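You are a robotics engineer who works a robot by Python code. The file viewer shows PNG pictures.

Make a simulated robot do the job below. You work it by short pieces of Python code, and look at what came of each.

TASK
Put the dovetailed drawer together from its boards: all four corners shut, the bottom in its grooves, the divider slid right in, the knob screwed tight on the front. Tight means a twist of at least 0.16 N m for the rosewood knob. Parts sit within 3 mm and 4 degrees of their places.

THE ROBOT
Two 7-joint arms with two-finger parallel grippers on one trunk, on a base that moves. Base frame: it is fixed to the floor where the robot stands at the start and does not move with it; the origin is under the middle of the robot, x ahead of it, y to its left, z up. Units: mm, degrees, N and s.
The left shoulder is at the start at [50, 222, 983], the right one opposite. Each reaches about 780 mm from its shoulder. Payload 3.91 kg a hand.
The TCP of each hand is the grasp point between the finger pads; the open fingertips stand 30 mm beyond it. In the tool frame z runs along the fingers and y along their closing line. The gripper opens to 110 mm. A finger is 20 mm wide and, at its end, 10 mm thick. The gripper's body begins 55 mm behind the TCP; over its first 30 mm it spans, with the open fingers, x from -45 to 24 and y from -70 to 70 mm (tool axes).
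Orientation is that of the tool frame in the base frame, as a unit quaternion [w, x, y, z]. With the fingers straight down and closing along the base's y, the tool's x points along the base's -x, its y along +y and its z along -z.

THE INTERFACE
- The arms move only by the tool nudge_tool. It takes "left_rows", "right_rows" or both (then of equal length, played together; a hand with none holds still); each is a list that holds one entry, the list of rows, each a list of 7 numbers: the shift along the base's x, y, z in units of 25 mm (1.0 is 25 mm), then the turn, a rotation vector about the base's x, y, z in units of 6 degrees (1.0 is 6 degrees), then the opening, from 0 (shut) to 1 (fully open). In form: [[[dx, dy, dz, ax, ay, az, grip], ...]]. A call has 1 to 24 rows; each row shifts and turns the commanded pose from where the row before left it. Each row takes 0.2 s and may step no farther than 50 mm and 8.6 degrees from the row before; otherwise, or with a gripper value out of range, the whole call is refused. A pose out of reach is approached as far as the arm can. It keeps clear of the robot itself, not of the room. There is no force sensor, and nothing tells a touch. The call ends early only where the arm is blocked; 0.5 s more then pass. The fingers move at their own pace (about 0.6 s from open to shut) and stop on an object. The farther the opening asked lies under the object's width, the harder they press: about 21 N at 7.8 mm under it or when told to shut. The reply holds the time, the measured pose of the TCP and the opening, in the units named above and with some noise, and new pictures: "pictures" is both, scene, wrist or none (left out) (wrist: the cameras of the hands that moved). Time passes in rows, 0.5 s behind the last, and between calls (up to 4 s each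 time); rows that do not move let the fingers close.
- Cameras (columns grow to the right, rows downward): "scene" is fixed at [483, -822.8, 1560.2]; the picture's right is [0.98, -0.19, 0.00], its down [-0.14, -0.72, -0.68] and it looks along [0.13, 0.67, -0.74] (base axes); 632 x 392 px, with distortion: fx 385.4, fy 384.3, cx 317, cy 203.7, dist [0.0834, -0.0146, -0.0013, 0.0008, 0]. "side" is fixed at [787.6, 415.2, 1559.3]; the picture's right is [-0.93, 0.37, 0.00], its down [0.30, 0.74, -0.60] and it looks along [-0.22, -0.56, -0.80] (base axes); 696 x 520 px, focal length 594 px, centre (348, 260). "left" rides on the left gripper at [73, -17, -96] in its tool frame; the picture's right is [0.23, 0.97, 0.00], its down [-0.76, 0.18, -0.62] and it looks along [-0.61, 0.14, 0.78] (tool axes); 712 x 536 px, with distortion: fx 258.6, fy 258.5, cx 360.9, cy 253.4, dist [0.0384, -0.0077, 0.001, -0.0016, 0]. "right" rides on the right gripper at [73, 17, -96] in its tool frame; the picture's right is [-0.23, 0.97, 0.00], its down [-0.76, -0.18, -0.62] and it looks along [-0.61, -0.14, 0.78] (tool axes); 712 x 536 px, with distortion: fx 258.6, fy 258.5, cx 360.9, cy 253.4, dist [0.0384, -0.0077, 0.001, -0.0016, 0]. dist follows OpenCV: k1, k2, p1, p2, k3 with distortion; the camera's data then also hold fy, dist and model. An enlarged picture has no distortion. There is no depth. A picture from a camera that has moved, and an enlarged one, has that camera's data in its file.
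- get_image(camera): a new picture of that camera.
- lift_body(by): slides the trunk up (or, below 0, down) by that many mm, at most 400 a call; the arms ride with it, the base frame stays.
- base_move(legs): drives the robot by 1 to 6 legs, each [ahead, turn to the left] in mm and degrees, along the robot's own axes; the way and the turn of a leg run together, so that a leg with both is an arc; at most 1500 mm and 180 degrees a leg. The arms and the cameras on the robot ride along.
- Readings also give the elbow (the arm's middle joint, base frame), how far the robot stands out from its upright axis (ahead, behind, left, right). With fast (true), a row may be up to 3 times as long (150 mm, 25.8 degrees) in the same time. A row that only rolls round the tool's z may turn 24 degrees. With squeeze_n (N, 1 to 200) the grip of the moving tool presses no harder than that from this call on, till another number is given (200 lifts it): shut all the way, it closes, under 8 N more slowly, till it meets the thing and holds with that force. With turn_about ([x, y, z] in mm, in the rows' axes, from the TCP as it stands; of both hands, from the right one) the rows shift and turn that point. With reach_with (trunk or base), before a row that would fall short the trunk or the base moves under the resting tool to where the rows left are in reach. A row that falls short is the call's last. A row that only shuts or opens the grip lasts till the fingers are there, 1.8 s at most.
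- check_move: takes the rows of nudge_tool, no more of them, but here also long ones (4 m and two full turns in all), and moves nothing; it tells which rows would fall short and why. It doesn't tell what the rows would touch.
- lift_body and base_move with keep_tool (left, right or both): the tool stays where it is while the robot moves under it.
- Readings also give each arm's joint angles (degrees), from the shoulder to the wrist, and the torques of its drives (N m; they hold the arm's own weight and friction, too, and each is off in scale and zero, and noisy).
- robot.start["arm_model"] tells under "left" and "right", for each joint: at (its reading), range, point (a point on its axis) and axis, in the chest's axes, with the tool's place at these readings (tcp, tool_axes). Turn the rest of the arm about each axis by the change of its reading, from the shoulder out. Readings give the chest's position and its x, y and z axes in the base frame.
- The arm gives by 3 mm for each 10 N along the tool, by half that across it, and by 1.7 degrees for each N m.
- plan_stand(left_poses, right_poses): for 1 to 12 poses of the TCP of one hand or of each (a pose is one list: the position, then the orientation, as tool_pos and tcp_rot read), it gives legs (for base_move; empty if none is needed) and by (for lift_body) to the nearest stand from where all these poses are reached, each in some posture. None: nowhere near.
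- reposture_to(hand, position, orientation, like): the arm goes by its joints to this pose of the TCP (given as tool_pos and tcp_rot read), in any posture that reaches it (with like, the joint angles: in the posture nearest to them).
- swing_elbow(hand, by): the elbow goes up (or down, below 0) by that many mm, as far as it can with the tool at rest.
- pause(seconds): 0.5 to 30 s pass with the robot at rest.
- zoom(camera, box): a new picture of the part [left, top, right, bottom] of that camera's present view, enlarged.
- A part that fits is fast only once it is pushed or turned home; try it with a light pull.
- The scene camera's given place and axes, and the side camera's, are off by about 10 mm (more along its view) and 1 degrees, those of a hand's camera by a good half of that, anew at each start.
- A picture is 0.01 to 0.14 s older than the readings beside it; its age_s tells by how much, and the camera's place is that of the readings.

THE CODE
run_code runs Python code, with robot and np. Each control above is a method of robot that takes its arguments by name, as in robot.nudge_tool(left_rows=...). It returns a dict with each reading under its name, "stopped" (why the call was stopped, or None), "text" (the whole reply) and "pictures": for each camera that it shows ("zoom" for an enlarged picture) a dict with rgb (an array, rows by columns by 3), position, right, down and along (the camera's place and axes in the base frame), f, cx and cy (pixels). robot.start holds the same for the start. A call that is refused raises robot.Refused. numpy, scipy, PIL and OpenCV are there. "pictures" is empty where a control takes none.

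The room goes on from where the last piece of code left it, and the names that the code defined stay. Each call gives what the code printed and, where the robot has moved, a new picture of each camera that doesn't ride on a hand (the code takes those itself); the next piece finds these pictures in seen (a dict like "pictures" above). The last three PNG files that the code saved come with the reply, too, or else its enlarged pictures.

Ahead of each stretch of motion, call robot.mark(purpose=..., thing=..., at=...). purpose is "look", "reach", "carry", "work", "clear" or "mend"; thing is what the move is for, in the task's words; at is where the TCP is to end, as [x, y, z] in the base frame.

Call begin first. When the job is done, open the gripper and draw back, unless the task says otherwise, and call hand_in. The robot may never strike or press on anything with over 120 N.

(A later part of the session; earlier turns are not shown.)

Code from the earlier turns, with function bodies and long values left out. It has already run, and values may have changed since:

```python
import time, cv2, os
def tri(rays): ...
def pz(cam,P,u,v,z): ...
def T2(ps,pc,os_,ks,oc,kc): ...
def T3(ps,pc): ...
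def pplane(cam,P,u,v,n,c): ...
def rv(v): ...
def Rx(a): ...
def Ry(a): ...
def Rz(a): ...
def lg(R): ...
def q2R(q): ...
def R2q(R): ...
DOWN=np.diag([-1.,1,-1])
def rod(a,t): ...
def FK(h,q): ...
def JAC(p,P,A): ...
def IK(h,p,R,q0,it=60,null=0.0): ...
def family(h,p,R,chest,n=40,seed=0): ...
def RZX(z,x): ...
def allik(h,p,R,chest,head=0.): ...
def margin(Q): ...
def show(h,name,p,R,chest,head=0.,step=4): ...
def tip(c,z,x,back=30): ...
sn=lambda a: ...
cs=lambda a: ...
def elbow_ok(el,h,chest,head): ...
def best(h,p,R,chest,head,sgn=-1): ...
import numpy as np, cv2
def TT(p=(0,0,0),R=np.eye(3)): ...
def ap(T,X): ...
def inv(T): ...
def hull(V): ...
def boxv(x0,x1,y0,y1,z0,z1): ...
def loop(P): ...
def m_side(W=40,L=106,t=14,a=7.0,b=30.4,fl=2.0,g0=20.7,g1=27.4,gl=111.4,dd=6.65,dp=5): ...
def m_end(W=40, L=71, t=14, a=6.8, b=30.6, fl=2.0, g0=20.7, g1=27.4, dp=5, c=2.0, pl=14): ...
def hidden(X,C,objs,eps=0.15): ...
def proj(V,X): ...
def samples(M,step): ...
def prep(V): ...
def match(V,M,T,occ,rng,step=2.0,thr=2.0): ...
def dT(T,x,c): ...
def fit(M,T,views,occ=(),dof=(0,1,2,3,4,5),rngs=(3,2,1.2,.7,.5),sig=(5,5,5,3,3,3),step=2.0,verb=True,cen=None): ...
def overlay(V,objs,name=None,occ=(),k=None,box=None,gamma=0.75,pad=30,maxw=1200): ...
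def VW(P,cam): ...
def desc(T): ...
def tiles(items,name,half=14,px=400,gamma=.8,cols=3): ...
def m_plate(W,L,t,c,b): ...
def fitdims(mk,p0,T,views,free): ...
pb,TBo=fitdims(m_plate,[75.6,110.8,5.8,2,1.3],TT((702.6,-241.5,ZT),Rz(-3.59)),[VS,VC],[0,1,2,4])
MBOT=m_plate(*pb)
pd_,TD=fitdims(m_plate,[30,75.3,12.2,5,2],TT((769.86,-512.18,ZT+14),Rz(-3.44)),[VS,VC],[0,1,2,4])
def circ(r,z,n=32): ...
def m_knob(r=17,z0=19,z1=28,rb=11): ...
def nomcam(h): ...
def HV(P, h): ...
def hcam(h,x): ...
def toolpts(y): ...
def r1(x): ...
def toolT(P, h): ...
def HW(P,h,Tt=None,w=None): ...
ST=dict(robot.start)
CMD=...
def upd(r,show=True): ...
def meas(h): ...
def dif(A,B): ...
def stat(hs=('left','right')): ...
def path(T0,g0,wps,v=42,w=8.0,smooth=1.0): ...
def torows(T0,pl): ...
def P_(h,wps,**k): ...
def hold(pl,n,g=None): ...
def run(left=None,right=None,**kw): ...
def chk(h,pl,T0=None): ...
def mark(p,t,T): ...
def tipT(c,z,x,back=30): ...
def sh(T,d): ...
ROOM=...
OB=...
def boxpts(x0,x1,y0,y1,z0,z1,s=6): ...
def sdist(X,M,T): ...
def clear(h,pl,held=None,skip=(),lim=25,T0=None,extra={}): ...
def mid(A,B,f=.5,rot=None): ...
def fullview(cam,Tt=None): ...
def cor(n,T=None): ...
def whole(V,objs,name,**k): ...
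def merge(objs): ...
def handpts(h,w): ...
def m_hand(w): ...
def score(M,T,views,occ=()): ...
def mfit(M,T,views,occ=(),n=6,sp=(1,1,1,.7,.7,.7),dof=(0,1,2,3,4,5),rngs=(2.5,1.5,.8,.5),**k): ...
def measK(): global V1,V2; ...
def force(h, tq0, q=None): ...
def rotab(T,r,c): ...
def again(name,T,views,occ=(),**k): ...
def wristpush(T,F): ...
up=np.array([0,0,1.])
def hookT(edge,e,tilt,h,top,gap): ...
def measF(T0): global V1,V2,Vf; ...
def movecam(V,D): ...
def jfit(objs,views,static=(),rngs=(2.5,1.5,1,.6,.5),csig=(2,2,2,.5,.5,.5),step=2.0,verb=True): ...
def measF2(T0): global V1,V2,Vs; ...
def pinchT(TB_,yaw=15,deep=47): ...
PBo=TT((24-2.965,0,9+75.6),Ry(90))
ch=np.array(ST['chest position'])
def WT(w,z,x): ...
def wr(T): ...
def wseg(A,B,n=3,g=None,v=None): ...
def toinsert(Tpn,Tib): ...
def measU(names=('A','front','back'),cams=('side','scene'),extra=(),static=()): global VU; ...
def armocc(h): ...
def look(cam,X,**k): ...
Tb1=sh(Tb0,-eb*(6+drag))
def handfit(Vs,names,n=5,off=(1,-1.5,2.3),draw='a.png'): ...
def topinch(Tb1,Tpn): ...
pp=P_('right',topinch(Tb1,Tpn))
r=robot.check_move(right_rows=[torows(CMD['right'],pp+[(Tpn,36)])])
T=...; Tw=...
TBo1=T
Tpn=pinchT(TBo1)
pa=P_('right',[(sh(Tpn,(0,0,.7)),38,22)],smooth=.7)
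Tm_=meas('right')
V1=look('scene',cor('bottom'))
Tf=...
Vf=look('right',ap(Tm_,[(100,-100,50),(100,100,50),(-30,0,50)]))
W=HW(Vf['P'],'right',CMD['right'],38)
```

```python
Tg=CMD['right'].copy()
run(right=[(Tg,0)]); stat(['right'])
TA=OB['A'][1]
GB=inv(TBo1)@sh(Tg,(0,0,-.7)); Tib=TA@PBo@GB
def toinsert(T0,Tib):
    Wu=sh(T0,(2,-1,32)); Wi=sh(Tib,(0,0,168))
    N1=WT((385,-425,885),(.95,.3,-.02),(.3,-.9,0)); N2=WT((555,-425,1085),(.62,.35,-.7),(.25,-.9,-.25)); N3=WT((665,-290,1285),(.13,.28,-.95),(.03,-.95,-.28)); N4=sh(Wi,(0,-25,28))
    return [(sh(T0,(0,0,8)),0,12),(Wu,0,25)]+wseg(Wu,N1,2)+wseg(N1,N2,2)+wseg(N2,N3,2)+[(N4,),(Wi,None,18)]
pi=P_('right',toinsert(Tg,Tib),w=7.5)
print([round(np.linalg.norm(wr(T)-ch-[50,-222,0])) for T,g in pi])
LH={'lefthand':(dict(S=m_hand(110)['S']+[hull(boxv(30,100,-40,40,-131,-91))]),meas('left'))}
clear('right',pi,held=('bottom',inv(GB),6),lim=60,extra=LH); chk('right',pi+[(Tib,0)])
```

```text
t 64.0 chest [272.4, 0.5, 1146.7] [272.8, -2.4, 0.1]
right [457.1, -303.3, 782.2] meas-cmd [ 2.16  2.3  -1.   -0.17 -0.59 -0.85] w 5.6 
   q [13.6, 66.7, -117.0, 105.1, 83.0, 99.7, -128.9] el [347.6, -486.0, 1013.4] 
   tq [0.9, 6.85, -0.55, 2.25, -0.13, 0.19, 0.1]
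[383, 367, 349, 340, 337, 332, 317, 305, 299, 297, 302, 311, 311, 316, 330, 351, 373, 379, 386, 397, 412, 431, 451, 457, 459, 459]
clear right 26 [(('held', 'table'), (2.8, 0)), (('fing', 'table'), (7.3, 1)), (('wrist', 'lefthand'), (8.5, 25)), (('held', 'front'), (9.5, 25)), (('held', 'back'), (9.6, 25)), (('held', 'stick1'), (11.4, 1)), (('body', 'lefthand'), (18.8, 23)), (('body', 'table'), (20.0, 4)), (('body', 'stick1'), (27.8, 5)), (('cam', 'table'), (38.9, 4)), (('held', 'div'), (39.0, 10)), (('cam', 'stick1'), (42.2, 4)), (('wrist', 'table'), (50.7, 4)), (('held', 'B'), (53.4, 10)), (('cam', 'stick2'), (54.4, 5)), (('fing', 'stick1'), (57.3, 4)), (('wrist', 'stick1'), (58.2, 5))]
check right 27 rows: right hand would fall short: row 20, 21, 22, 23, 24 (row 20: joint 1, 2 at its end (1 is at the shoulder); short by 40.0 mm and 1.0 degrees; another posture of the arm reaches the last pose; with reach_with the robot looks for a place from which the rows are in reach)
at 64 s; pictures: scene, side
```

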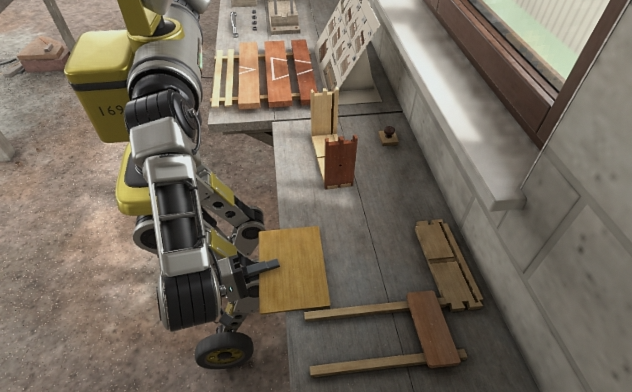

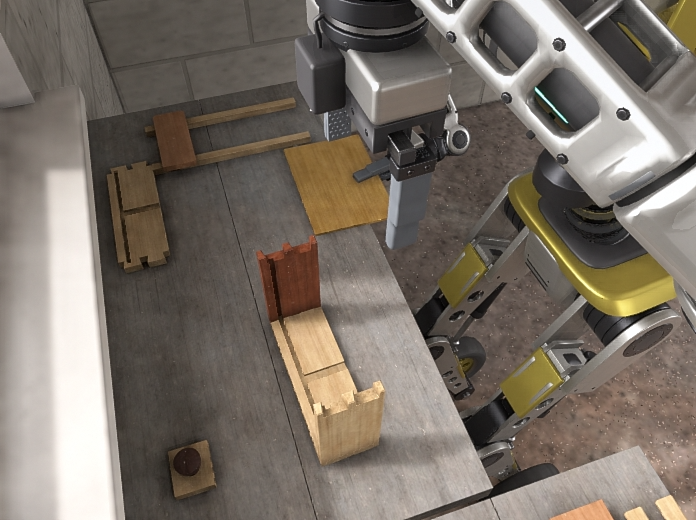

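```python
def toinsert(T0,Tib,w1,w2,w3,z2=(.66,.3,-.68)):
    Wu=sh(T0,(2,0,36)); Wi=sh(Tib,(0,0,168))
    N1=WT(w1,(.96,.24,-.03),(.25,-.9,0)); N2=WT(w2,z2,(.22,-.9,-.22)); N3=WT(w3,(.13,.26,-.95),(.03,-.95,-.28)); N4=sh(Wi,(0,-25,28))
    return [(sh(T0,(0,0,8)),0,12),(Wu,0,25)]+wseg(Wu,N1,2)+wseg(N1,N2,2)+wseg(N2,N3,2)+[(N4,),(Wi,None,18)]
cands={}
for i,(w1,w2,w3) in enumerate([((440,-340,870),(575,-325,1070),(670,-250,1280)),((460,-320,860),(590,-290,1060),(680,-230,1280)),((420,-360,870),(580,-360,1060),(690,-270,1270))]):
    pi=P_('right',toinsert(Tg,Tib,w1,w2,w3),w=7.5); cands[i]=pi
    print(min(round(np.linalg.norm(wr(T)-ch-[50,-222,0])) for T,g in pi))
    clear('right',pi[3:],T0=pi[2][0],held=('bottom',inv(GB),6),lim=45); chk('right',pi+[(Tib,0)])
```

```text
274
clear right 23 [(('body', 'table'), (8.4, 1)), (('held', 'front'), (9.5, 22)), (('held', 'back'), (9.6, 22)), (('cam', 'stick1'), (20.4, 2)), (('cam', 'table'), (23.1, 1)), (('wrist', 'table'), (29.1, 2)), (('fing', 'table'), (31.2, 0)), (('held', 'stick1'), (31.6, 0)), (('held', 'div'), (42.1, 5)), (('held', 'B'), (44.9, 8))]
check right 27 rows: every row is in reach
282
clear right 23 [(('body', 'table'), (1.6, 1)), (('held', 'front'), (9.5, 22)), (('held', 'back'), (9.6, 22)), (('cam', 'table'), (20.7, 1)), (('wrist', 'table'), (22.7, 2)), (('cam', 'stick1'), (26.3, 3)), (('fing', 'table'), (28.1, 0)), (('held', 'stick1'), (28.6, 0)), (('held', 'B'), (34.9, 8)), (('held', 'table'), (42.2, 0)), (('held', 'div'), (42.7, 3))]
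check right 27 rows: every row is in reach
288
clear right 23 [(('body', 'table'), (8.2, 1)), (('held', 'front'), (9.5, 22)), (('held', 'back'), (9.6, 22)), (('cam', 'stick1'), (24.8, 2)), (('cam', 'table'), (25.8, 1)), (('held', 'div'), (26.3, 7)), (('fing', 'table'), (32.5, 0)), (('held', 'stick1'), (32.9, 0)), (('wrist', 'table'), (32.9, 2)), (('held', 'B'), (36.8, 8))]
check right 27 rows: every row is in reach
at 64 s; pictures: scene, side
```

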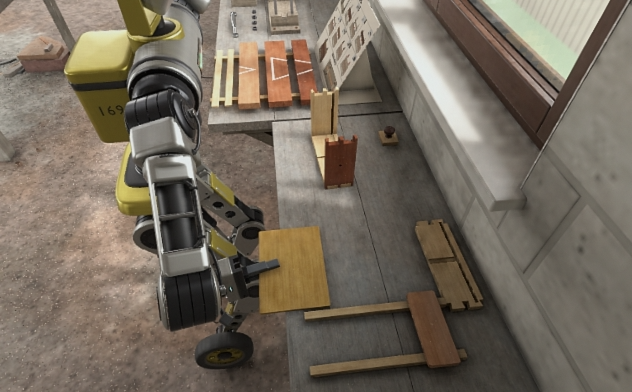

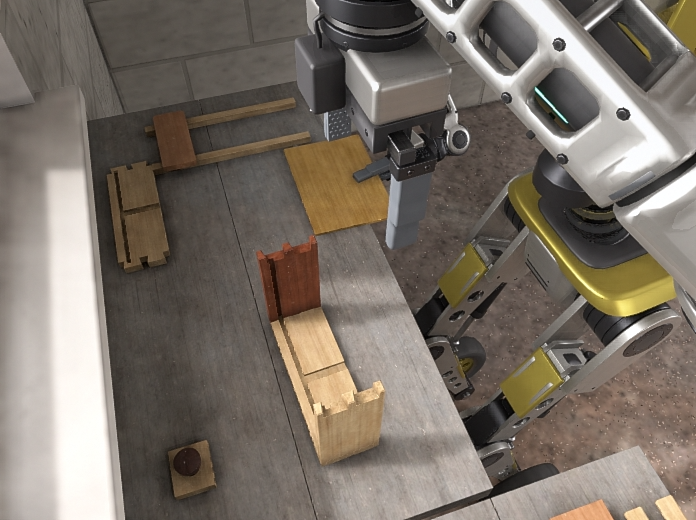

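```python
def toinsert(T0,Tib,w1,w2,w3,z2=(.66,.3,-.68)):
    Wu=sh(T0,(4,0,62)); Wi=sh(Tib,(0,0,168))
    N1=WT(w1,(.96,.24,-.03),(.25,-.9,0)); N2=WT(w2,z2,(.22,-.9,-.22)); N3=WT(w3,(.13,.26,-.95),(.03,-.95,-.28)); N4=sh(Wi,(0,-25,28))
    return [(sh(T0,(0,0,8)),0,12),(Wu,0,28)]+wseg(Wu,N1,2)+wseg(N1,N2,2)+wseg(N2,N3,2)+[(N4,),(Wi,None,18)]
pi=P_('right',toinsert(Tg,Tib,(440,-340,882),(578,-325,1075),(670,-250,1280)),w=7.5)
CMD['left']=TT(np.array(ST['left_tool_pos'])*0+[656.9,122.3,1258.0],Rz(-.05)@DOWN); print(dif(meas('left'),CMD['left']),ST['left_tool_pos'])
Lpark=TT((600,215,1090),RZX((.12,-.55,-.82),(.15,-.82,.55)))
plf=P_('left',[(Lpark,100)],w=6.5)
show('left','park',Lpark[:3,3],Lpark[:3,:3],ch)
LH={'lefthand':(dict(S=m_hand(110)['S']+[hull(boxv(30,100,-40,40,-131,-91))]),Lpark)}
clear('right',pi[2:]+[(Tib,0)],T0=pi[1][0],held=('bottom',inv(GB),6),lim=45,extra=LH); chk('right',pi+[(Tib,0)]); chk('left',plf); clear('left',plf,lim=80)
```

```text
[ 0.4  -0.5   4.8   0.    0.    0.16] [657.3, 121.8, 1262.8]
park wrist [ 577.  320. 1247.]
    + [ 41  45   0 128 -77 115 -15] [ 472  434 1003] m 0
    + [ 44  63 -11 128 -70  97 -20] [ 431  486 1061] m 16
    + [ 162  -18  146  128   59   76 -144] [ 425  141 1415] m 1
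    - [  41   45    0  128  103 -115  165] [ 472  434 1003] m 0
    - [ 53  73 -25 128 114 -87 156] [ 407  505 1105] m 16
    - [ 162  -18  146  128 -121  -76   36] [ 425  141 1415] m 1
clear right 26 [(('held', 'A'), (0.1, 25)), (('held', 'front'), (0.3, 25)), (('held', 'back'), (0.4, 25)), (('held', 'table'), (9.1, 25)), (('body', 'table'), (21.0, 2)), (('held', 'stick1'), (22.8, 0)), (('fing', 'table'), (25.0, 0)), (('cam', 'stick1'), (34.1, 3)), (('cam', 'front'), (36.7, 25)), (('held', 'lefthand'), (38.4, 24)), (('cam', 'table'), (39.9, 2)), (('wrist', 'table'), (42.0, 3))]
check right 28 rows: right hand would fall short: row 10, 11, 12, 13, 14, 15, 16, 17, 18, 19, 20, 21, 22, 23, 24 (row 10: joint 5 at its end (1 is at the shoulder); short by 13.0 mm and 5.0 degrees; another posture of the arm reaches the last pose; with reach_with the robot looks for a place from which the rows are in reach)
check left 18 rows: every row is in reach
clear left 18 [(('body', 'bench2'), (44.8, 17)), (('fing', 'bench2'), (57.7, 17)), (('wrist', 'bench2'), (74.5, 17))]
at 64 s; pictures: scene, side
```

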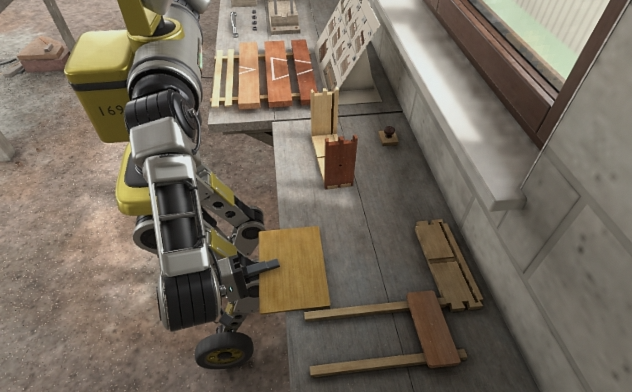

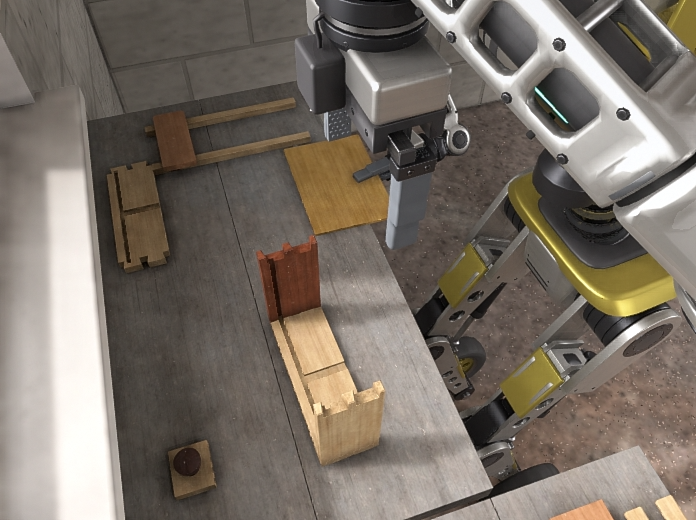

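```python
def ok(h,pl,T0=None):
    idx=np.unique(np.linspace(0,len(pl)-1,min(24,len(pl))).round().astype(int))
    t=robot.check_move(**{h+'_rows':[torows(CMD[h] if T0 is None else T0,[pl[i] for i in idx])]})['text']
    return 'ok' if 'every row' in t else t[t.find('(row')+1:][:26]
t0=time.time()
for y1 in (-370,-340,-310):
    for zy in (.15,.3,.45,.6):
        out=[]
        for y2 in (-360,-325,-290):
            pi=P_('right',toinsert(Tg,Tib,(440,y1,882),(578,y2,1075),(670,-250,1280),z2=(.66,zy,-.68)),w=7.5); out.append(ok('right',pi))
        print(y1,zy,out)
print(time.time()-t0)
```

```text
-370 0.15 ['row 13: joint 2, 5 at its ', 'row 11: joint 5 at its end', 'row 11: joint 5 at its end']
-370 0.3 ['row 21: joint 1, 2 at its ', 'row 14: joint 2, 5 at its ', 'row 11: joint 5 at its end']
-370 0.45 ['row 21: joint 1, 2 at its ', 'row 21: joint 1, 2 at its ', 'row 11: joint 5 at its end']
-370 0.6 ['row 21: joint 1, 2 at its ', 'row 21: joint 1, 2 at its ', 'row 10: joint 5 at its end']
-340 0.15 ['row 13: joint 2, 5 at its ', 'row 11: joint 5 at its end', 'row 11: joint 5, 7 at its ']
-340 0.3 ['row 20: joint 1, 2 at its ', 'row 11: joint 5 at its end', 'row 11: joint 5 at its end']
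-340 0.45 ['row 21: joint 1, 2 at its ', 'row 11: joint 5 at its end', 'row 11: joint 5 at its end']
-340 0.6 ['row 21: joint 1, 2 at its ', 'row 10: joint 5 at its end', 'row 10: joint 5 at its end']
-310 0.15 ['row 11: joint 5 at its end', 'row 11: joint 5 at its end', 'row 11: joint 5 at its end']
-310 0.3 ['row 11: joint 5 at its end', 'row 11: joint 5 at its end', 'row 11: joint 5 at its end']
-310 0.45 ['row 21: joint 1, 2 at its ', 'row 11: joint 5 at its end', 'row 11: joint 5 at its end']
-310 0.6 ['row 21: joint 1, 2 at its ', 'row 10: joint 5 at its end', 'row 10: joint 5 at its end']
20.327196836471558
at 64 s; pictures: scene, side
```

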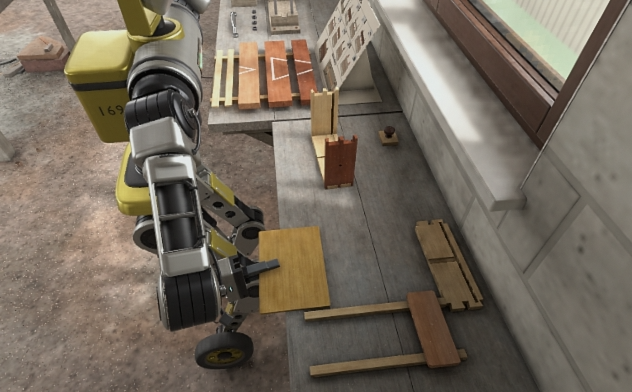

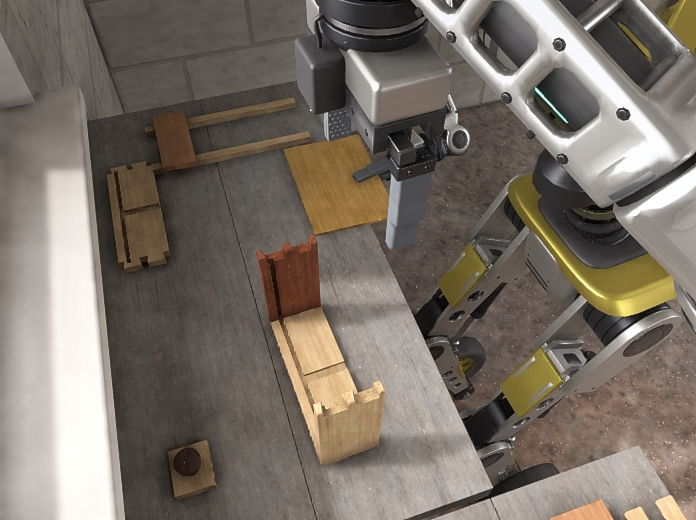

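```python
def FKb(h,q):
    p,R,P,A=FK(h,q); c=np.array(ST['chest position']); return TT(p+c,R)
def IKb(h,T,q0): 
    q,e,a,P=IK(h,T[:3,3]-np.array(ST['chest position']),T[:3,:3],q0); assert e<1 and a<.5,(e,a); return q
def jpath(h,qs,n=4):
    out=[]
    for a,b in zip(qs[:-1],qs[1:]): out+=[(FKb(h,a+(b-a)*f),) for f in np.arange(1,n+1)/n]
    return out
qn=np.array(ST['right_joint angles']); Wu=sh(Tg,(6,0,62)); Wi=sh(Tib,(0,0,168)); N4=sh(Wi,(0,-30,30))
qa=IKb('right',Wu,qn); print(qa)
N3=WT((670,-250,1270),(.13,.26,-.95),(.03,-.95,-.28))
show('right','N3',N3[:3,3],N3[:3,:3],ch)
for qg0 in ([100,40,-90,105,110,-80,-50],[80,35,-65,105,90,-100,-45],[115,40,-110,105,120,-65,-55]):
    qb=IKb('right',N3,qg0); print('goal',qb.round())
    for bump in (0,1):
        qm=(qa+qb)/2+np.array([0,-12,0,0,0,0,0])*bump
        pi=P_('right',[(sh(Tg,(0,0,8)),0,12),(Wu,0,28)]+jpath('right',[qa,qm,qb])+[(N4,),(Wi,None,18)],w=7.5)
        print(len(pi),ok('right',pi),'wrist',[tuple(wr(T).round()) for T,g in pi[5:20:4]])
        clear('right',pi[3:-3],T0=pi[2][0],held=('bottom',inv(GB),6),lim=40)
```

```text
[  16.97   78.76 -118.59  119.85   78.46   94.65 -131.82]
N3 wrist [ 670. -250. 1270.]
    + [ 68  44 -36 109 -92 114 147] [ 533 -420 1081] m 1
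    + [ 127   56 -112  109  -64   76  139] [ 471 -458 1250] m 33
    + [ 150   44 -144  109  -46   60  127] [ 445 -420 1333] m 3
    - [  68   44  -36  109   88 -114  -33] [ 533 -420 1081] m 1
    - [ 121   57 -105  109  113  -79  -40] [ 476 -461 1236] m 35
    - [ 150   44 -144  109  134  -60  -53] [ 445 -420 1333] m 3
goal [109.  58. -89. 110. 108. -86. -37.]
27 ok wrist [(np.float64(373.0), np.float64(-331.0), np.float64(837.0)), (np.float64(541.0), np.float64(-308.0), np.float64(898.0)), (np.float64(660.0), np.float64(-280.0), np.float64(1058.0)), (np.float64(673.0), np.float64(-253.0), np.float64(1246.0))]
clear right 21 [(('held', 'table'), (-20.0, 4)), (('body', 'table'), (-19.1, 3)), (('cam', 'table'), (-15.7, 4)), (('held', 'front'), (-7.0, 7)), (('held', 'A'), (2.0, 5)), (('wrist', 'table'), (10.5, 4)), (('fing', 'table'), (12.6, 4)), (('held', 'stick1'), (33.3, 0)), (('held', 'B'), (35.8, 10))]
29 ok wrist [(np.float64(362.0), np.float64(-316.0), np.float64(832.0)), (np.float64(511.0), np.float64(-266.0), np.float64(868.0)), (np.float64(637.0), np.float64(-232.0), np.float64(992.0)), (np.float64(682.0), np.float64(-243.0), np.float64(1164.0))]
clear right 23 [(('held', 'table'), (-20.0, 4)), (('cam', 'table'), (-20.0, 4)), (('body', 'table'), (-19.6, 4)), (('held', 'front'), (-7.0, 4)), (('fing', 'front'), (-7.0, 8)), (('held', 'A'), (-1.3, 6)), (('wrist', 'table'), (4.8, 4)), (('fing', 'table'), (13.5, 4)), (('fing', 'A'), (18.1, 7)), (('body', 'front'), (21.1, 9)), (('held', 'stick1'), (34.0, 0))]
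goal [  82.   53.  -55.  110.   97. -101.  -33.]
27 ok wrist [(np.float64(372.0), np.float64(-325.0), np.float64(836.0)), (np.float64(539.0), np.float64(-294.0), np.float64(892.0)), (np.float64(660.0), np.float64(-264.0), np.float64(1051.0)), (np.float64(674.0), np.float64(-251.0), np.float64(1240.0))]
clear right 21 [(('held', 'table'), (-20.0, 4)), (('body', 'table'), (-19.2, 3)), (('cam', 'table'), (-17.9, 4)), (('held', 'front'), (-6.4, 4)), (('held', 'A'), (-1.8, 5)), (('wrist', 'table'), (8.8, 4)), (('fing', 'table'), (12.9, 4)), (('fing', 'front'), (29.0, 9)), (('held', 'stick1'), (33.8, 0)), (('fing', 'A'), (39.6, 7))]
30 ok wrist [(np.float64(355.0), np.float64(-314.0), np.float64(831.0)), (np.float64(498.0), np.float64(-257.0), np.float64(861.0)), (np.float64(625.0), np.float64(-213.0), np.float64(975.0)), (np.float64(681.0), np.float64(-229.0), np.float64(1137.0))]
clear right 24 [(('held', 'table'), (-20.0, 4)), (('body', 'table'), (-19.9, 4)), (('cam', 'table'), (-19.9, 5)), (('fing', 'front'), (-7.0, 7)), (('held', 'front'), (-6.9, 11)), (('held', 'A'), (-2.6, 6)), (('body', 'front'), (1.7, 10)), (('wrist', 'table'), (7.1, 5)), (('fing', 'table'), (15.9, 4)), (('fing', 'A'), (17.1, 6)), (('held', 'back'), (28.9, 9)), (('held', 'stick1'), (34.6, 0)), (('body', 'A'), (35.2, 9))]
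goal [ 129.   56. -114.  110.  117.  -75.  -41.]
27 ok wrist [(np.float64(373.0), np.float64(-331.0), np.float64(837.0)), (np.float64(542.0), np.float64(-308.0), np.float64(899.0)), (np.float64(661.0), np.float64(-281.0), np.float64(1061.0)), (np.float64(673.0), np.float64(-252.0), np.float64(1248.0))]
clear right 21 [(('held', 'table'), (-20.0, 4)), (('body', 'table'), (-19.8, 3)), (('cam', 'table'), (-15.9, 3)), (('held', 'front'), (-6.9, 7)), (('held', 'A'), (4.2, 5)), (('wrist', 'table'), (10.2, 4)), (('fing', 'table'), (11.6, 4)), (('held', 'B'), (32.3, 10)), (('held', 'stick1'), (32.7, 0))]
29 ok wrist [(np.float64(361.0), np.float64(-317.0), np.float64(832.0)), (np.float64(511.0), np.float64(-269.0), np.float64(868.0)), (np.float64(637.0), np.float64(-238.0), np.float64(992.0)), (np.float64(682.0), np.float64(-245.0), np.float64(1166.0))]
clear right 23 [(('held', 'table'), (-20.0, 4)), (('body', 'table'), (-19.9, 4)), (('cam', 'table'), (-19.9, 4)), (('fing', 'front'), (-7.0, 8)), (('held', 'front'), (-7.0, 10)), (('held', 'A'), (-2.7, 6)), (('wrist', 'table'), (4.3, 4)), (('fing', 'table'), (12.0, 4)), (('fing', 'A'), (17.5, 7)), (('body', 'front'), (27.3, 9)), (('held', 'stick1'), (33.9, 0))]
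at 64 s; pictures: scene, side
```

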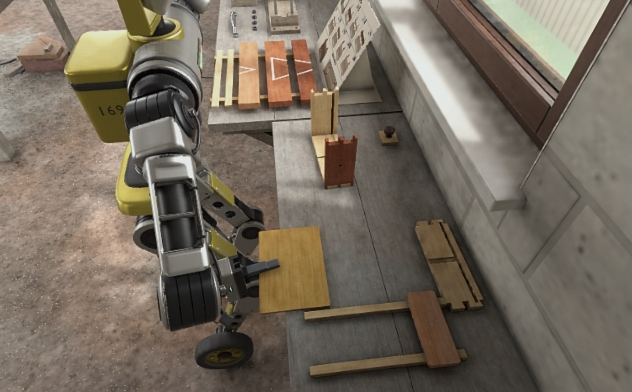

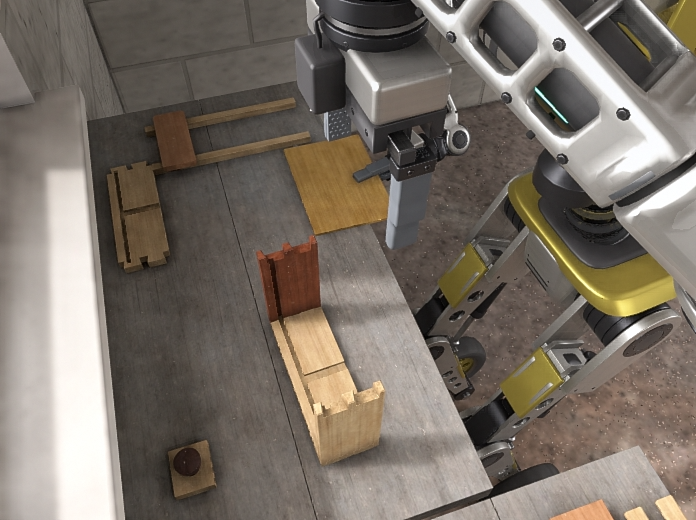

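```python
qb=IKb('right',N3,[100,40,-90,105,110,-80,-50]); qa=IKb('right',Wu,qn)
res_={}
for a6,b6,dq2 in [(62,15,0),(70,25,0),(62,15,-6),(70,25,-6),(70,25,6)]:
    q1=np.array([50,68+dq2,-108,119,82,a6,-125.]); q2=np.array([86,62+dq2,-97,114,92,b6,-100.])
    pi=P_('right',[(sh(Tg,(0,0,8)),0,12),(Wu,0,28)]+jpath('right',[qa,q1,q2,qb],3)+[(N4,),(Wi,None,18)],w=7.8); res_[a6,b6,dq2]=pi
    print(a6,b6,dq2,len(pi),ok('right',pi),'tips',[ap(T,(0,0,30)).round().tolist() for T,g in pi[5:24:3]])
    clear('right',pi[3:-3],T0=pi[2][0],held=('bottom',inv(GB),6),lim=40)
```

```text
62 15 0 36 ok tips [[582.0, -242.0, 868.0], [671.0, -176.0, 928.0], [753.0, -127.0, 1005.0], [804.0, -95.0, 1101.0], [803.0, -91.0, 1082.0], [785.0, -105.0, 1061.0], [754.0, -135.0, 1050.0]]
clear right 30 [(('held', 'sill'), (-15.5, 15)), (('held', 'front'), (-4.3, 5)), (('held', 'wall'), (-2.9, 12)), (('body', 'table'), (14.6, 2)), (('wrist', 'table'), (23.4, 4)), (('cam', 'table'), (25.7, 1))]
70 25 0 38 ok tips [[580.0, -252.0, 876.0], [667.0, -197.0, 945.0], [747.0, -147.0, 1024.0], [799.0, -109.0, 1124.0], [808.0, -93.0, 1120.0], [801.0, -92.0, 1089.0], [776.0, -113.0, 1064.0]]
clear right 32 [(('held', 'sill'), (-15.1, 18)), (('held', 'wall'), (-4.4, 14)), (('held', 'front'), (8.0, 26)), (('body', 'table'), (16.8, 1)), (('wrist', 'table'), (24.0, 5)), (('cam', 'table'), (27.9, 2))]
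62 15 -6 37 ok tips [[573.0, -232.0, 863.0], [652.0, -152.0, 919.0], [728.0, -90.0, 991.0], [783.0, -50.0, 1088.0], [791.0, -51.0, 1088.0], [783.0, -72.0, 1064.0], [759.0, -110.0, 1050.0]]
clear right 31 [(('held', 'sill'), (-15.4, 16)), (('held', 'front'), (-6.9, 4)), (('body', 'table'), (12.1, 2)), (('held', 'wall'), (13.5, 13)), (('cam', 'table'), (20.1, 2)), (('fing', 'front'), (21.3, 7)), (('wrist', 'table'), (21.6, 5)), (('body', 'front'), (30.5, 10))]
70 25 -6 38 ok tips [[577.0, -239.0, 874.0], [657.0, -167.0, 940.0], [732.0, -107.0, 1020.0], [782.0, -62.0, 1120.0], [795.0, -52.0, 1122.0], [792.0, -60.0, 1089.0], [771.0, -94.0, 1064.0]]
clear right 32 [(('held', 'sill'), (-15.0, 18)), (('held', 'front'), (-0.0, 5)), (('held', 'wall'), (10.0, 14)), (('body', 'table'), (15.7, 2)), (('wrist', 'table'), (19.3, 5)), (('cam', 'table'), (23.0, 2)), (('body', 'front'), (37.1, 9))]
70 25 6 37 ok tips [[588.0, -265.0, 882.0], [681.0, -228.0, 957.0], [765.0, -187.0, 1039.0], [813.0, -154.0, 1138.0], [817.0, -132.0, 1114.0], [803.0, -124.0, 1084.0], [772.0, -135.0, 1060.0]]
clear right 31 [(('held', 'sill'), (-15.2, 17)), (('held', 'wall'), (-13.6, 13)), (('held', 'front'), (7.6, 25)), (('body', 'table'), (19.0, 1)), (('wrist', 'table'), (29.3, 4)), (('cam', 'stick1'), (31.0, 3)), (('cam', 'table'), (32.8, 1))]
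at 64 s; pictures: scene, side
```

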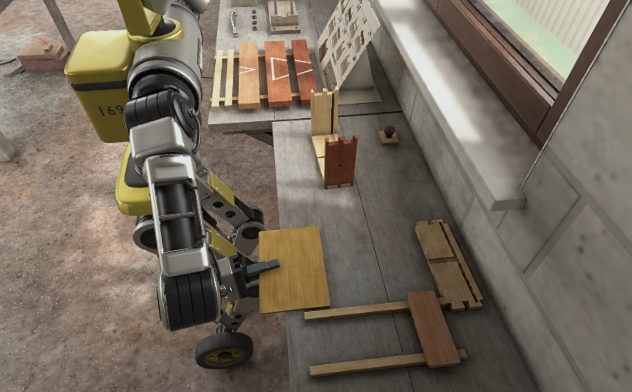

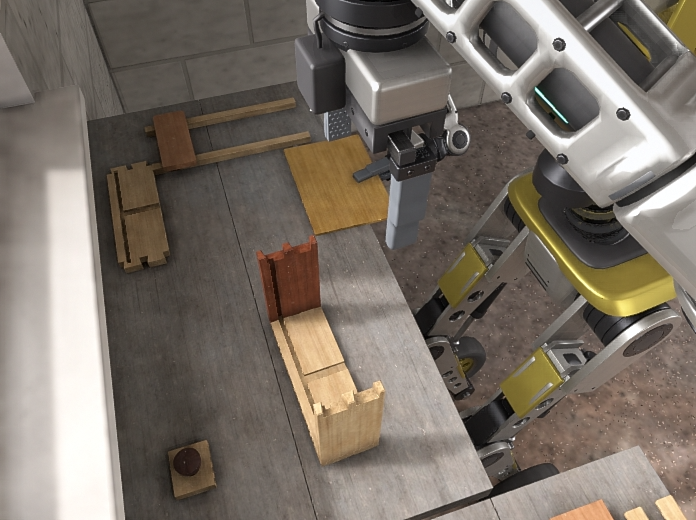

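```python
from scipy.optimize import minimize
def worldH(names):
    return [H for n in names for H in merge([(dict(E=np.zeros((1,2,3)),S=({**ROOM,**OB}[n][0])['S']),{**ROOM,**OB}[n][1])])['S']]
def bbox(n,lo,hi): return merge([(dict(E=np.zeros((1,2,3)),S=[hull(boxv(lo[0],hi[0],lo[1],hi[1],lo[2],hi[2]))]),OB[n][1])])['S']
HS=worldH(['table','wall','sill','stick1','stick2','div'])+bbox('A',(-40,-120,0),(40,120,170))+bbox('B',(-40,-120,0),(40,120,14))
PT=np.vstack([ap(inv(GB),samples(MBOT,25)[0]),boxpts(-28,28,-57,57,-105,-55,60),boxpts(62,100,0,40,-131,-91,50),boxpts(-45,45,-45,45,-235,-145,100),[[0,15,30],[0,-15,30]]])
def evalq(qs,n=4):
    Ts=[FKb('right',qs[0])]+[w[0] for w in jpath('right',qs,n)]
    X=np.array([ap(T,PT) for T in Ts]); d=np.min([(X@H[:,:3].T+H[:,3]).max(-1).min(-1) for H in HS],0)
    st=np.array([dif(b,a) for a,b in zip(Ts[:-1],Ts[1:])]); return d,np.linalg.norm(st[:,:3],axis=1),np.linalg.norm(st[:,3:],axis=1)
qN4=IKb('right',N4,[105,15,-85,84,105,-85,-17]); print(qN4)
def cost(x):
    qs=[qa,x[:7],x[7:14],x[14:],qN4]; d,a,b=evalq(qs,3); Qm=np.array(qs[1:4])
    return (np.hypot(a/42,b/8)**2).sum()+(np.maximum(32-d[1:],0)**2).sum()*.15+(np.maximum(Qm[:,3]-126,0)**2).sum()*.3+(np.maximum(Qm[:,1]-72,0)**2).sum()*.3+((Qm[:,4]-[82,88,95])**2).sum()*.05+((Qm[:,2]-[-105,-95,-88])**2).sum()*.02
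x0=np.array([45,68,-108,122,82,45,-120, 72,64,-97,122,88,-25,-90, 100,50,-88,112,95,-70,-45.])
t0=time.time(); so=minimize(cost,x0,method='Powell',options=dict(maxfev=2500,xtol=.3,ftol=1e-3)); print(so.fun,time.time()-t0); Qm=so.x.reshape(3,7); print(Qm.round())
pi=P_('right',[(sh(Tg,(0,0,8)),0,12),(Wu,0,28)]+jpath('right',[qa,*Qm,qN4],3)+[(Wi,None,18)],w=7.8)
print(len(pi),ok('right',pi),'tips',[ap(T,(0,0,30)).round().tolist() for T,g in pi[5::3]])
clear('right',pi[3:-3],T0=pi[2][0],held=('bottom',inv(GB),6),lim=45)
```

```text
[106.85  17.68 -82.23  86.47 110.17 -89.19 -17.29]
837.6274477901062 16.197834253311157
[[  53.   86. -104.  123.   56.   43. -219.]
 [  71.   66.  -98.  120.   87.  -26. -105.]
 [ 148.   54.  -94.  114.  104.  -58.  -19.]]
61 ok tips [[524.0, -275.0, 862.0], [559.0, -247.0, 880.0], [585.0, -227.0, 898.0], [609.0, -209.0, 916.0], [630.0, -200.0, 932.0], [651.0, -189.0, 938.0], [672.0, -176.0, 916.0], [687.0, -162.0, 896.0], [692.0, -148.0, 881.0], [692.0, -135.0, 868.0], [683.0, -124.0, 860.0], [699.0, -114.0, 903.0], [751.0, -107.0, 1018.0], [756.0, -102.0, 1143.0], [725.0, -97.0, 1263.0], [699.0, -83.0, 1322.0], [728.0, -39.0, 1222.0], [713.0, 9.0, 1121.0], [705.0, 48.0, 1067.0]]
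clear right 55 [(('held', 'table'), (-10.9, 30)), (('held', 'A'), (-7.0, 30)), (('held', 'front'), (-4.8, 27)), (('held', 'sill'), (11.3, 39)), (('body', 'table'), (21.5, 4)), (('fing', 'front'), (24.0, 36)), (('wrist', 'table'), (41.8, 6)), (('fing', 'table'), (42.7, 0))]
at 64 s; pictures: scene, side
```

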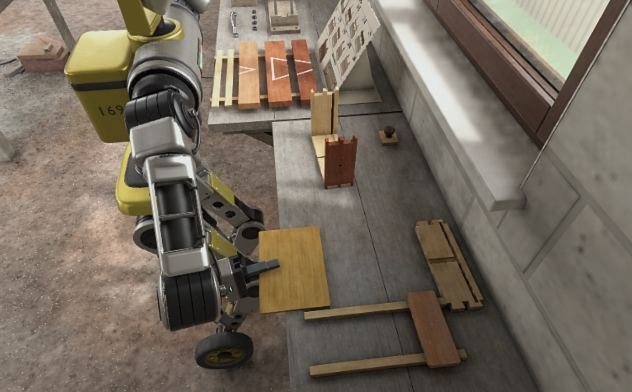

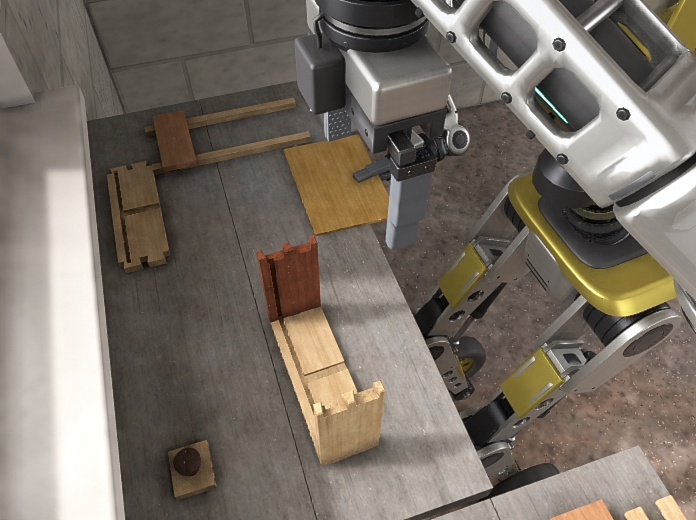

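```python
def fastclear(pl,T0):
    Ts=[]
    for T,g in pl: Ts+=[mid(T0,T),T]; T0=T
    X=np.array([ap(T,PT) for T in Ts]); return np.min([(X@H[:,:3].T+H[:,3]).max(-1).min(-1) for H in HS],0)
def cand(v):
    Wu=sh(Tg,(v[0],v[1],v[2]))
    N1=WT(v[3:6],(cs(v[6]),sn(v[6]),v[7]),(sn(v[6]),-cs(v[6]),0))
    z2=np.array([cs(v[11])*cs(v[12]),sn(v[11])*cs(v[12]),-sn(v[12])]); N2=WT(v[8:11],z2,(sn(v[11])*v[13],-1,-.2))
    N3=WT((675,v[14],1280),(.13,.26,-.95),(.03,-.95,-.28))
    return P_('right',[(sh(Tg,(0,0,8)),0,12),(Wu,0,28)]+wseg(Wu,N1,2)+wseg(N1,N2,2)+wseg(N2,N3,2)+[(N4,),(Wi,None,18)],w=8.2,v=46)
lo=np.array([0,-5,35, 410,-365,868, 12,-.12, 560,-370,1030, 20,38,.3,-270]); hi=np.array([40,15,55, 470,-310,895, 32,.05, 620,-290,1110, 48,55,1,-200])
rng=np.random.default_rng(0); found=[]; t0=time.time(); nt=0
while time.time()-t0<200:
    v=lo+(hi-lo)*rng.random(len(lo)); pl=cand(v); d=fastclear(pl,Tg)
    if d[5:-6].min()<18 or len(pl)>27: continue
    nt+=1; o=ok('right',pl); found.append((o,v,d[5:-6].min(),len(pl)))
from collections import Counter
print(nt,Counter(o[o.find('joint'):][:10] if o!='ok' else o for o,*_ in found))
G_=np.array([v for o,v,*_ in found if o=='ok']); print(((G_-lo)/(hi-lo)).mean(0)); print(((G_-lo)/(hi-lo)).std(0))
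for o,v,d,n in found:
    if o=='ok': print(v.round(1),round(d),n)
```

```text
7 Counter({'ok': 5, 'joint 5, 7': 1, 'joint 7 at': 1})
[0.43 0.69 0.42 0.3  0.41 0.71 0.62 0.71 0.62 0.6  0.41 0.48 0.44 0.61 0.02]
[0.1  0.26 0.25 0.3  0.09 0.19 0.35 0.2  0.26 0.27 0.22 0.17 0.13 0.28 0.01]
[  12.8   14.2   41.9  442.8 -335.7  893.8   18.2    0.   614.8 -314.2 1053.3   42.2   43.8    0.7 -269.6] 18 27
[  12.7    6.1   43.   411.1 -340.6  890.6   14.    -0.   595.8 -309.4 1082.5   30.7   47.9    0.8 -268.9] 18 25
[  20.9    7.8   38.6  412.  -343.3  879.9   31.9    0.   570.9 -320.7 1084.3   32.3   47.9    0.4 -268.8] 18 25
[  22.     1.3   40.8  419.1 -351.7  887.8   28.5   -0.   611.7 -301.7 1054.9   33.8   45.2    1.  -266.8] 18 25
[  17.5   14.9   53.   455.8 -342.3  883.2   29.2   -0.   591.3 -362.5 1039.8   28.1   42.2    0.8 -269.5] 19 26
at 64 s; pictures: scene, side
```

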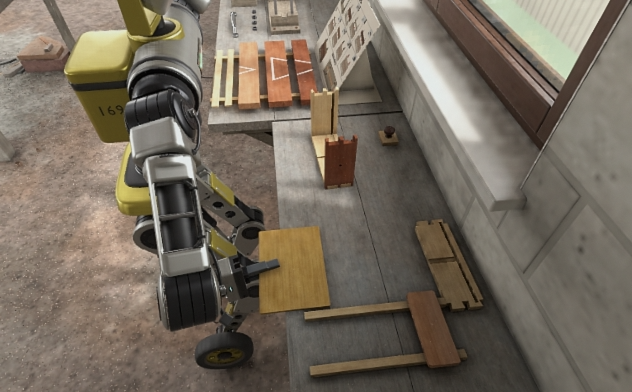

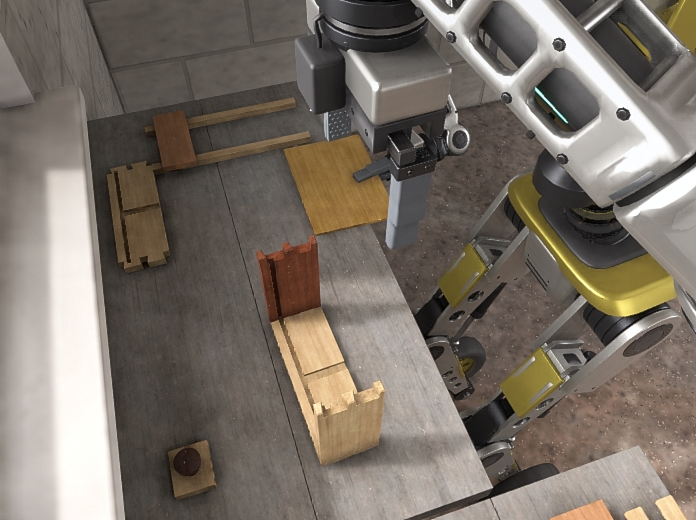

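```python
def cand(v):
    Wu=sh(Tg,(v[0],v[1],v[2]))
    N1=WT(v[3:6],(cs(v[6]),sn(v[6]),v[7]),(sn(v[6]),-cs(v[6]),0))
    z2=np.array([cs(v[11])*cs(v[12]),sn(v[11])*cs(v[12]),-sn(v[12])]); N2=WT(v[8:11],z2,(sn(v[11])*v[13],-1,-.2))
    N3=WT((675,v[14],1300),(.13,.26,-.95),(.03,-.95,-.28))
    return P_('right',[(sh(Tg,(0,0,8)),0,12),(Wu,0,28)]+wseg(Wu,N1,2)+wseg(N1,N2,2)+wseg(N2,N3,2)+[(N4,),(Wi,None,18)],w=8.2,v=46)
v0=np.array([17,9,44,428,-343,888,25,0,597,-318,1062,34,45,.75,-265.])
pi=cand(v0); print(len(pi),fastclear(pi,Tg).round()[1::2]); print(ok('right',pi[:24]))
sd=np.array([3,3,3,8,8,4,3,.02,8,8,8,3,2,.1,5])
print([ok('right',cand(v0+sd*rng.normal(size=15))[:24]) for i in range(12)])
```

```text
25 [ 5. 10. 31. 25. 29. 47. 53. 49. 45. 43. 40. 39. 40. 38. 35. 31. 32. 35. 35. 36. 36. 33. 22. 11.  7.]
ok
['ok', 'ok', 'ok', 'ok', 'ok', 'ok', 'ok', 'ok', 'ok', 'ok', 'ok', 'ok']
at 64 s; pictures: scene, side
```

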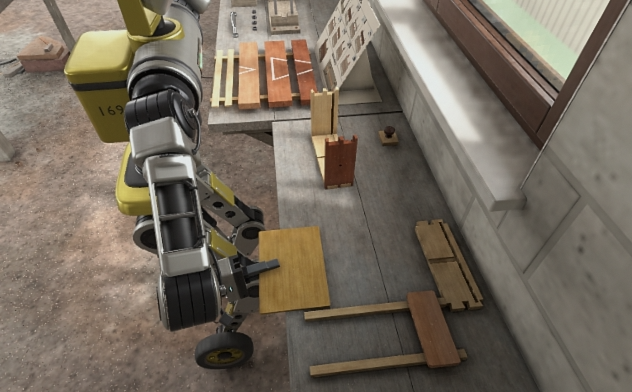

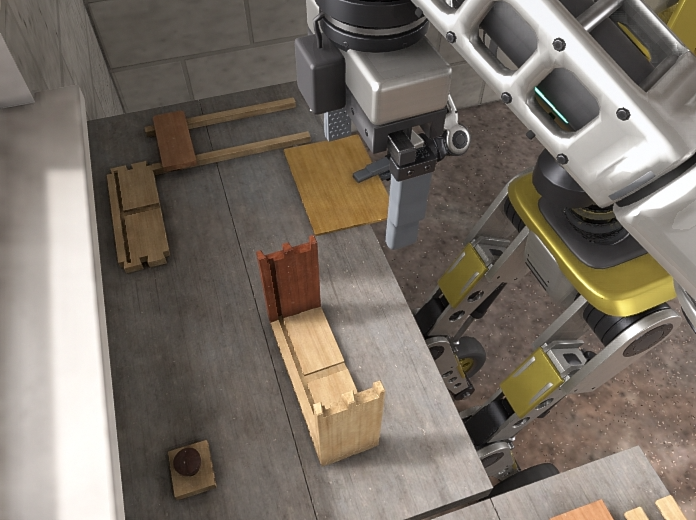

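```python
Wi=sh(Tib,(0,0,180)); pi=cand(v0); print(len(pi),ok('right',pi),fastclear(pi,Tg)[5:].min())
CMD['left']=sh(CMD['left'],(0,0,5))
plf=P_('left',[(Lpark,100)],w=6.8)
if len(pi)>24: pi=pi[:23]+[pi[-1]]
rows=np.array(torows(CMD['right'],pi)); print(np.linalg.norm(rows[:,:3],axis=1).max()*25,np.linalg.norm(rows[:,3:6],axis=1).max()*6)
r=robot.check_move(right_rows=[rows.tolist()],left_rows=[torows(CMD['left'],hold(plf,24-len(plf))[:len(pi)])]); print(r['text'])
if 'every row' in r['text']:
    mark('carry','drawer bottom',Tib); run(right=pi,left=plf); stat()
```

```text
25 ok 18.29237750601726
44.28573759544827 7.895707909842519
right hand would fall short: row 11, 12, 13, 14, 15, 16, 17, 18, 19, 22, 23 (row 11: joint 5, 7 at its end (1 is at the shoulder); short by 17.0 mm and 8.0 degrees; another posture of the arm reaches the last pose; with reach_with the robot looks for a place from which the rows are in reach)
at 64 s; pictures: scene, side
```

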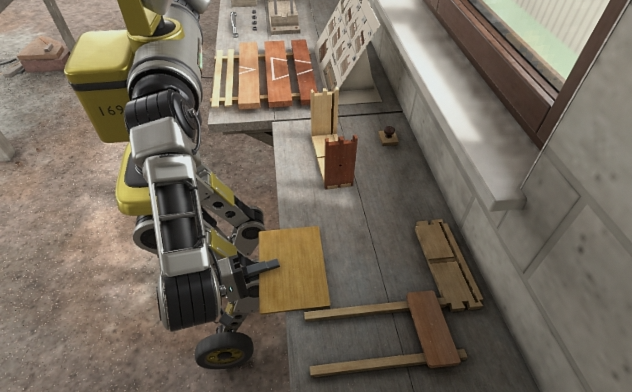

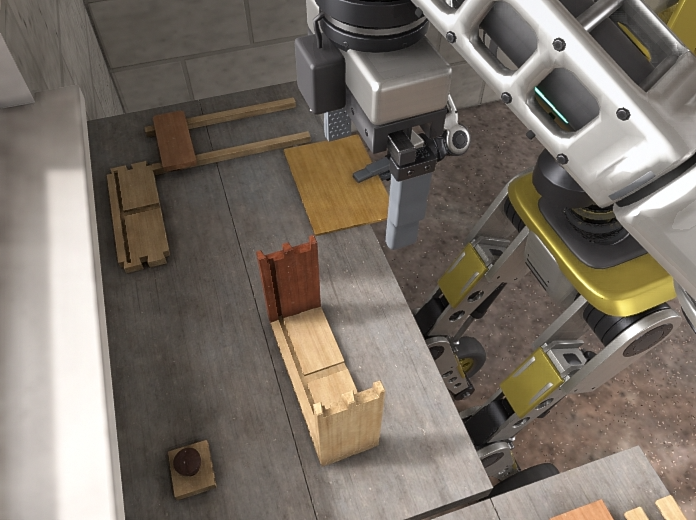

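```python
plf=P_('left',[(Lpark,100)],w=8.2)
mark('clear','drawer bottom',Lpark); run(left=plf); stat()
print(ok('right',pi),[ok('right',cand(v0+sd*rng.normal(size=15))[:24]) for i in range(8)])
```

```text
t 67.5 chest [272.4, 0.5, 1146.7] [272.8, -2.4, 0.1]
left [601.1, 215.2, 1090.8] meas-cmd [ 1.1   0.2   0.8   0.09 -0.18 -0.01] w 100.1 
   q [127.1, 81.6, -106.8, 128.2, -56.0, 72.4, -32.6] el [374.1, 515.2, 1177.4] 
   tq [5.42, -3.81, 4.79, -2.18, 0.22, -0.39, 0.01]
right [457.2, -303.3, 782.2] meas-cmd [ 2.26  2.3  -1.   -0.05 -0.7  -0.85] w 5.6 
   q [13.6, 66.7, -117.0, 105.1, 82.9, 99.7, -128.9] el [346.7, -485.7, 1011.1] 
   tq [1.2, 6.93, -0.66, 2.6, -0.08, 0.13, 0.09]
ok ['ok', 'ok', 'ok', 'row 10: joint 5, 7 at its ', 'ok', 'ok', 'ok', 'ok']
at 67 s; pictures: scene, side
```

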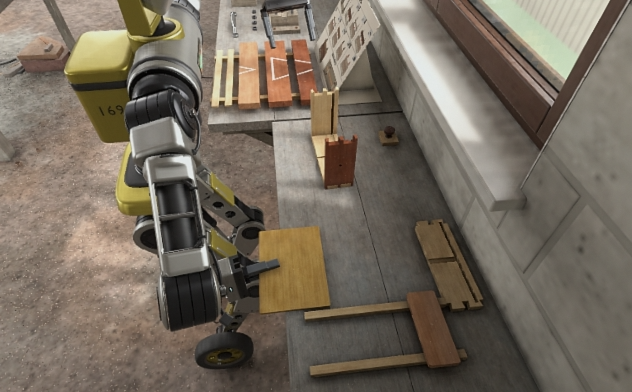

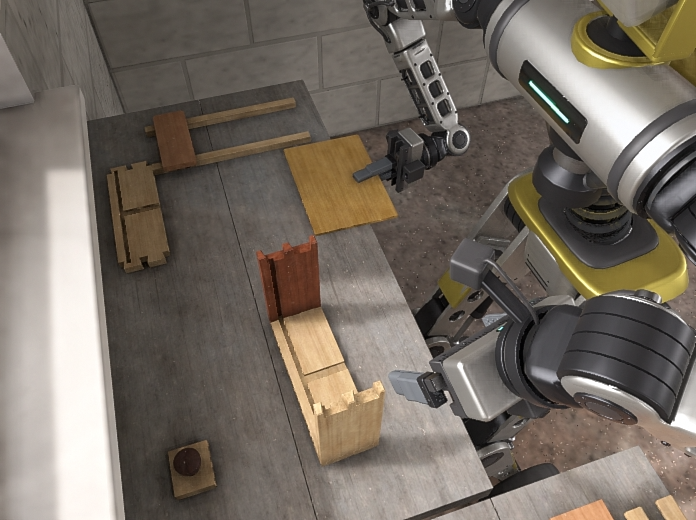

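```python
sc_=[]
for k in (0,1,2):
    v=v0.copy(); v[6]+=3*k; v[11]+=4*k; v[9]-=7*k; v[4]-=3*k
    rs_=[ok('right',cand(v+1.6*sd*rng.normal(size=15))[:24]) for i in range(14)]; pl=cand(v)
    print(k,Counter(rs_),len(pl),fastclear(pl,Tg)[5:-4].min().round()); sc_.append((rs_.count('ok')-.1*k,k,pl))
_,k,pi=max(sc_,key=lambda a:a[0])
if len(pi)>24: pi=pi[:23]+[pi[-1]]
rows=np.array(torows(CMD['right'],pi)); print(k,np.linalg.norm(rows[:,:3],axis=1).max()*25,np.linalg.norm(rows[:,3:6],axis=1).max()*6,ok('right',pi))
if ok('right',pi)=='ok' and np.linalg.norm(rows[:,:3],axis=1).max()<2:
    mark('carry','drawer bottom',Tib); run(right=pi); stat()
```

```text
0 Counter({'ok': 11, 'row 11: joint 5, 7 at its ': 1, 'row 11: joint 3, 5, 7 at i': 1, 'row 10: joint 5 at its end': 1}) 25 18.0
1 Counter({'ok': 14}) 25 19.0
2 Counter({'ok': 14}) 25 20.0
1 44.439027409669954 7.921541174549584 ok
t 75.2 chest [271.9, -0.3, 1144.9] [272.8, -2.5, 0.1]
left [601.5, 213.5, 1089.7] meas-cmd [ 1.5  -1.5  -0.3  -0.08  0.01  0.09] w 100.1 
   q [131.3, 81.3, -111.1, 128.2, -55.5, 71.9, -32.8] el [374.6, 515.8, 1182.5] 
   tq [5.23, -4.02, 4.86, -2.25, 0.24, -0.34, -0.03]
right [705.0, 45.7, 1101.6] meas-cmd [ 0.34  1.06 -2.57 -0.62 -0.35  0.  ] w 5.6 
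   q [95.3, 10.1, -69.8, 84.3, 96.4, -97.5, -13.1] el [618.8, -255.8, 1179.5] 
   tq [14.69, 0.04, 6.14, 0.09, 0.15, 0.2, 0.11]
at 75 s; pictures: scene, side
```

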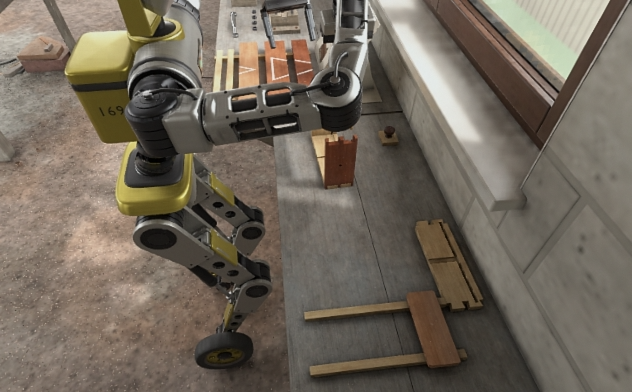

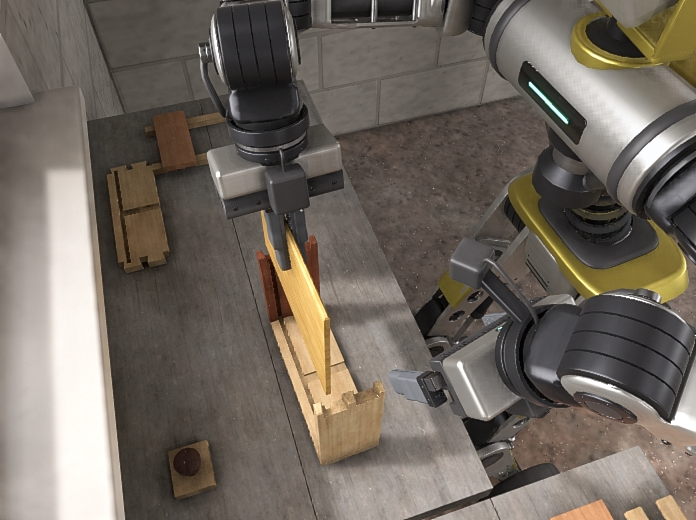

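```python
def m_plate2(W,L,t,c,b):
    M=m_plate(W,L,t,c,b); E=list(M['E'])
    for z in (0,t):
        for u in (1,-1): E.append(((u*(W-c),-L,z),(u*(W-c),L,z)))
    M['E']=np.array(E,float); return M
MBOT2=m_plate2(*pb); MDIV2=m_plate2(*pd_)
T0=CMD['right']@inv(GB)
def viewsB(T0):
    Xb=cor('bottom',T0); lowb=ap(T0,[(75,-111,0),(75,111,0)])
    Xf=np.vstack([ap(OB['front'][1],[(40,-85,0),(-40,-85,0),(40,-50,14),(-40,-50,14)]),lowb[:1]]); Xk=np.vstack([ap(OB['back'][1],[(40,85,0),(-40,85,0),(40,50,14),(-40,50,14)]),lowb[1:],ap(T0,[(-75,111,0)])])
    Vs=[look('side',Xf),look('side',Xk),look('left',np.vstack([Xb,cor('back'),cor('front')])),look('right',np.vstack([Xb[Xb[:,1]<60],cor('front')]))]
    Vs[2]['occ']=Vs[2]['occ']+[(m_hand(6),meas('right'))]
    return Vs
VB=viewsB(T0)
objs=[(MBOT2,T0),OB['front'],OB['back'],OB['A']]
whole(VB[1],objs,'a.png',occ=VB[1]['occ'][:2]); whole(VB[2],objs,'b.png',occ=VB[2]['occ']); whole(VB[3],objs,'c.png',occ=VB[3]['occ']);
```

```text
at 75 s; pictures: a.png, b.png, c.png
```

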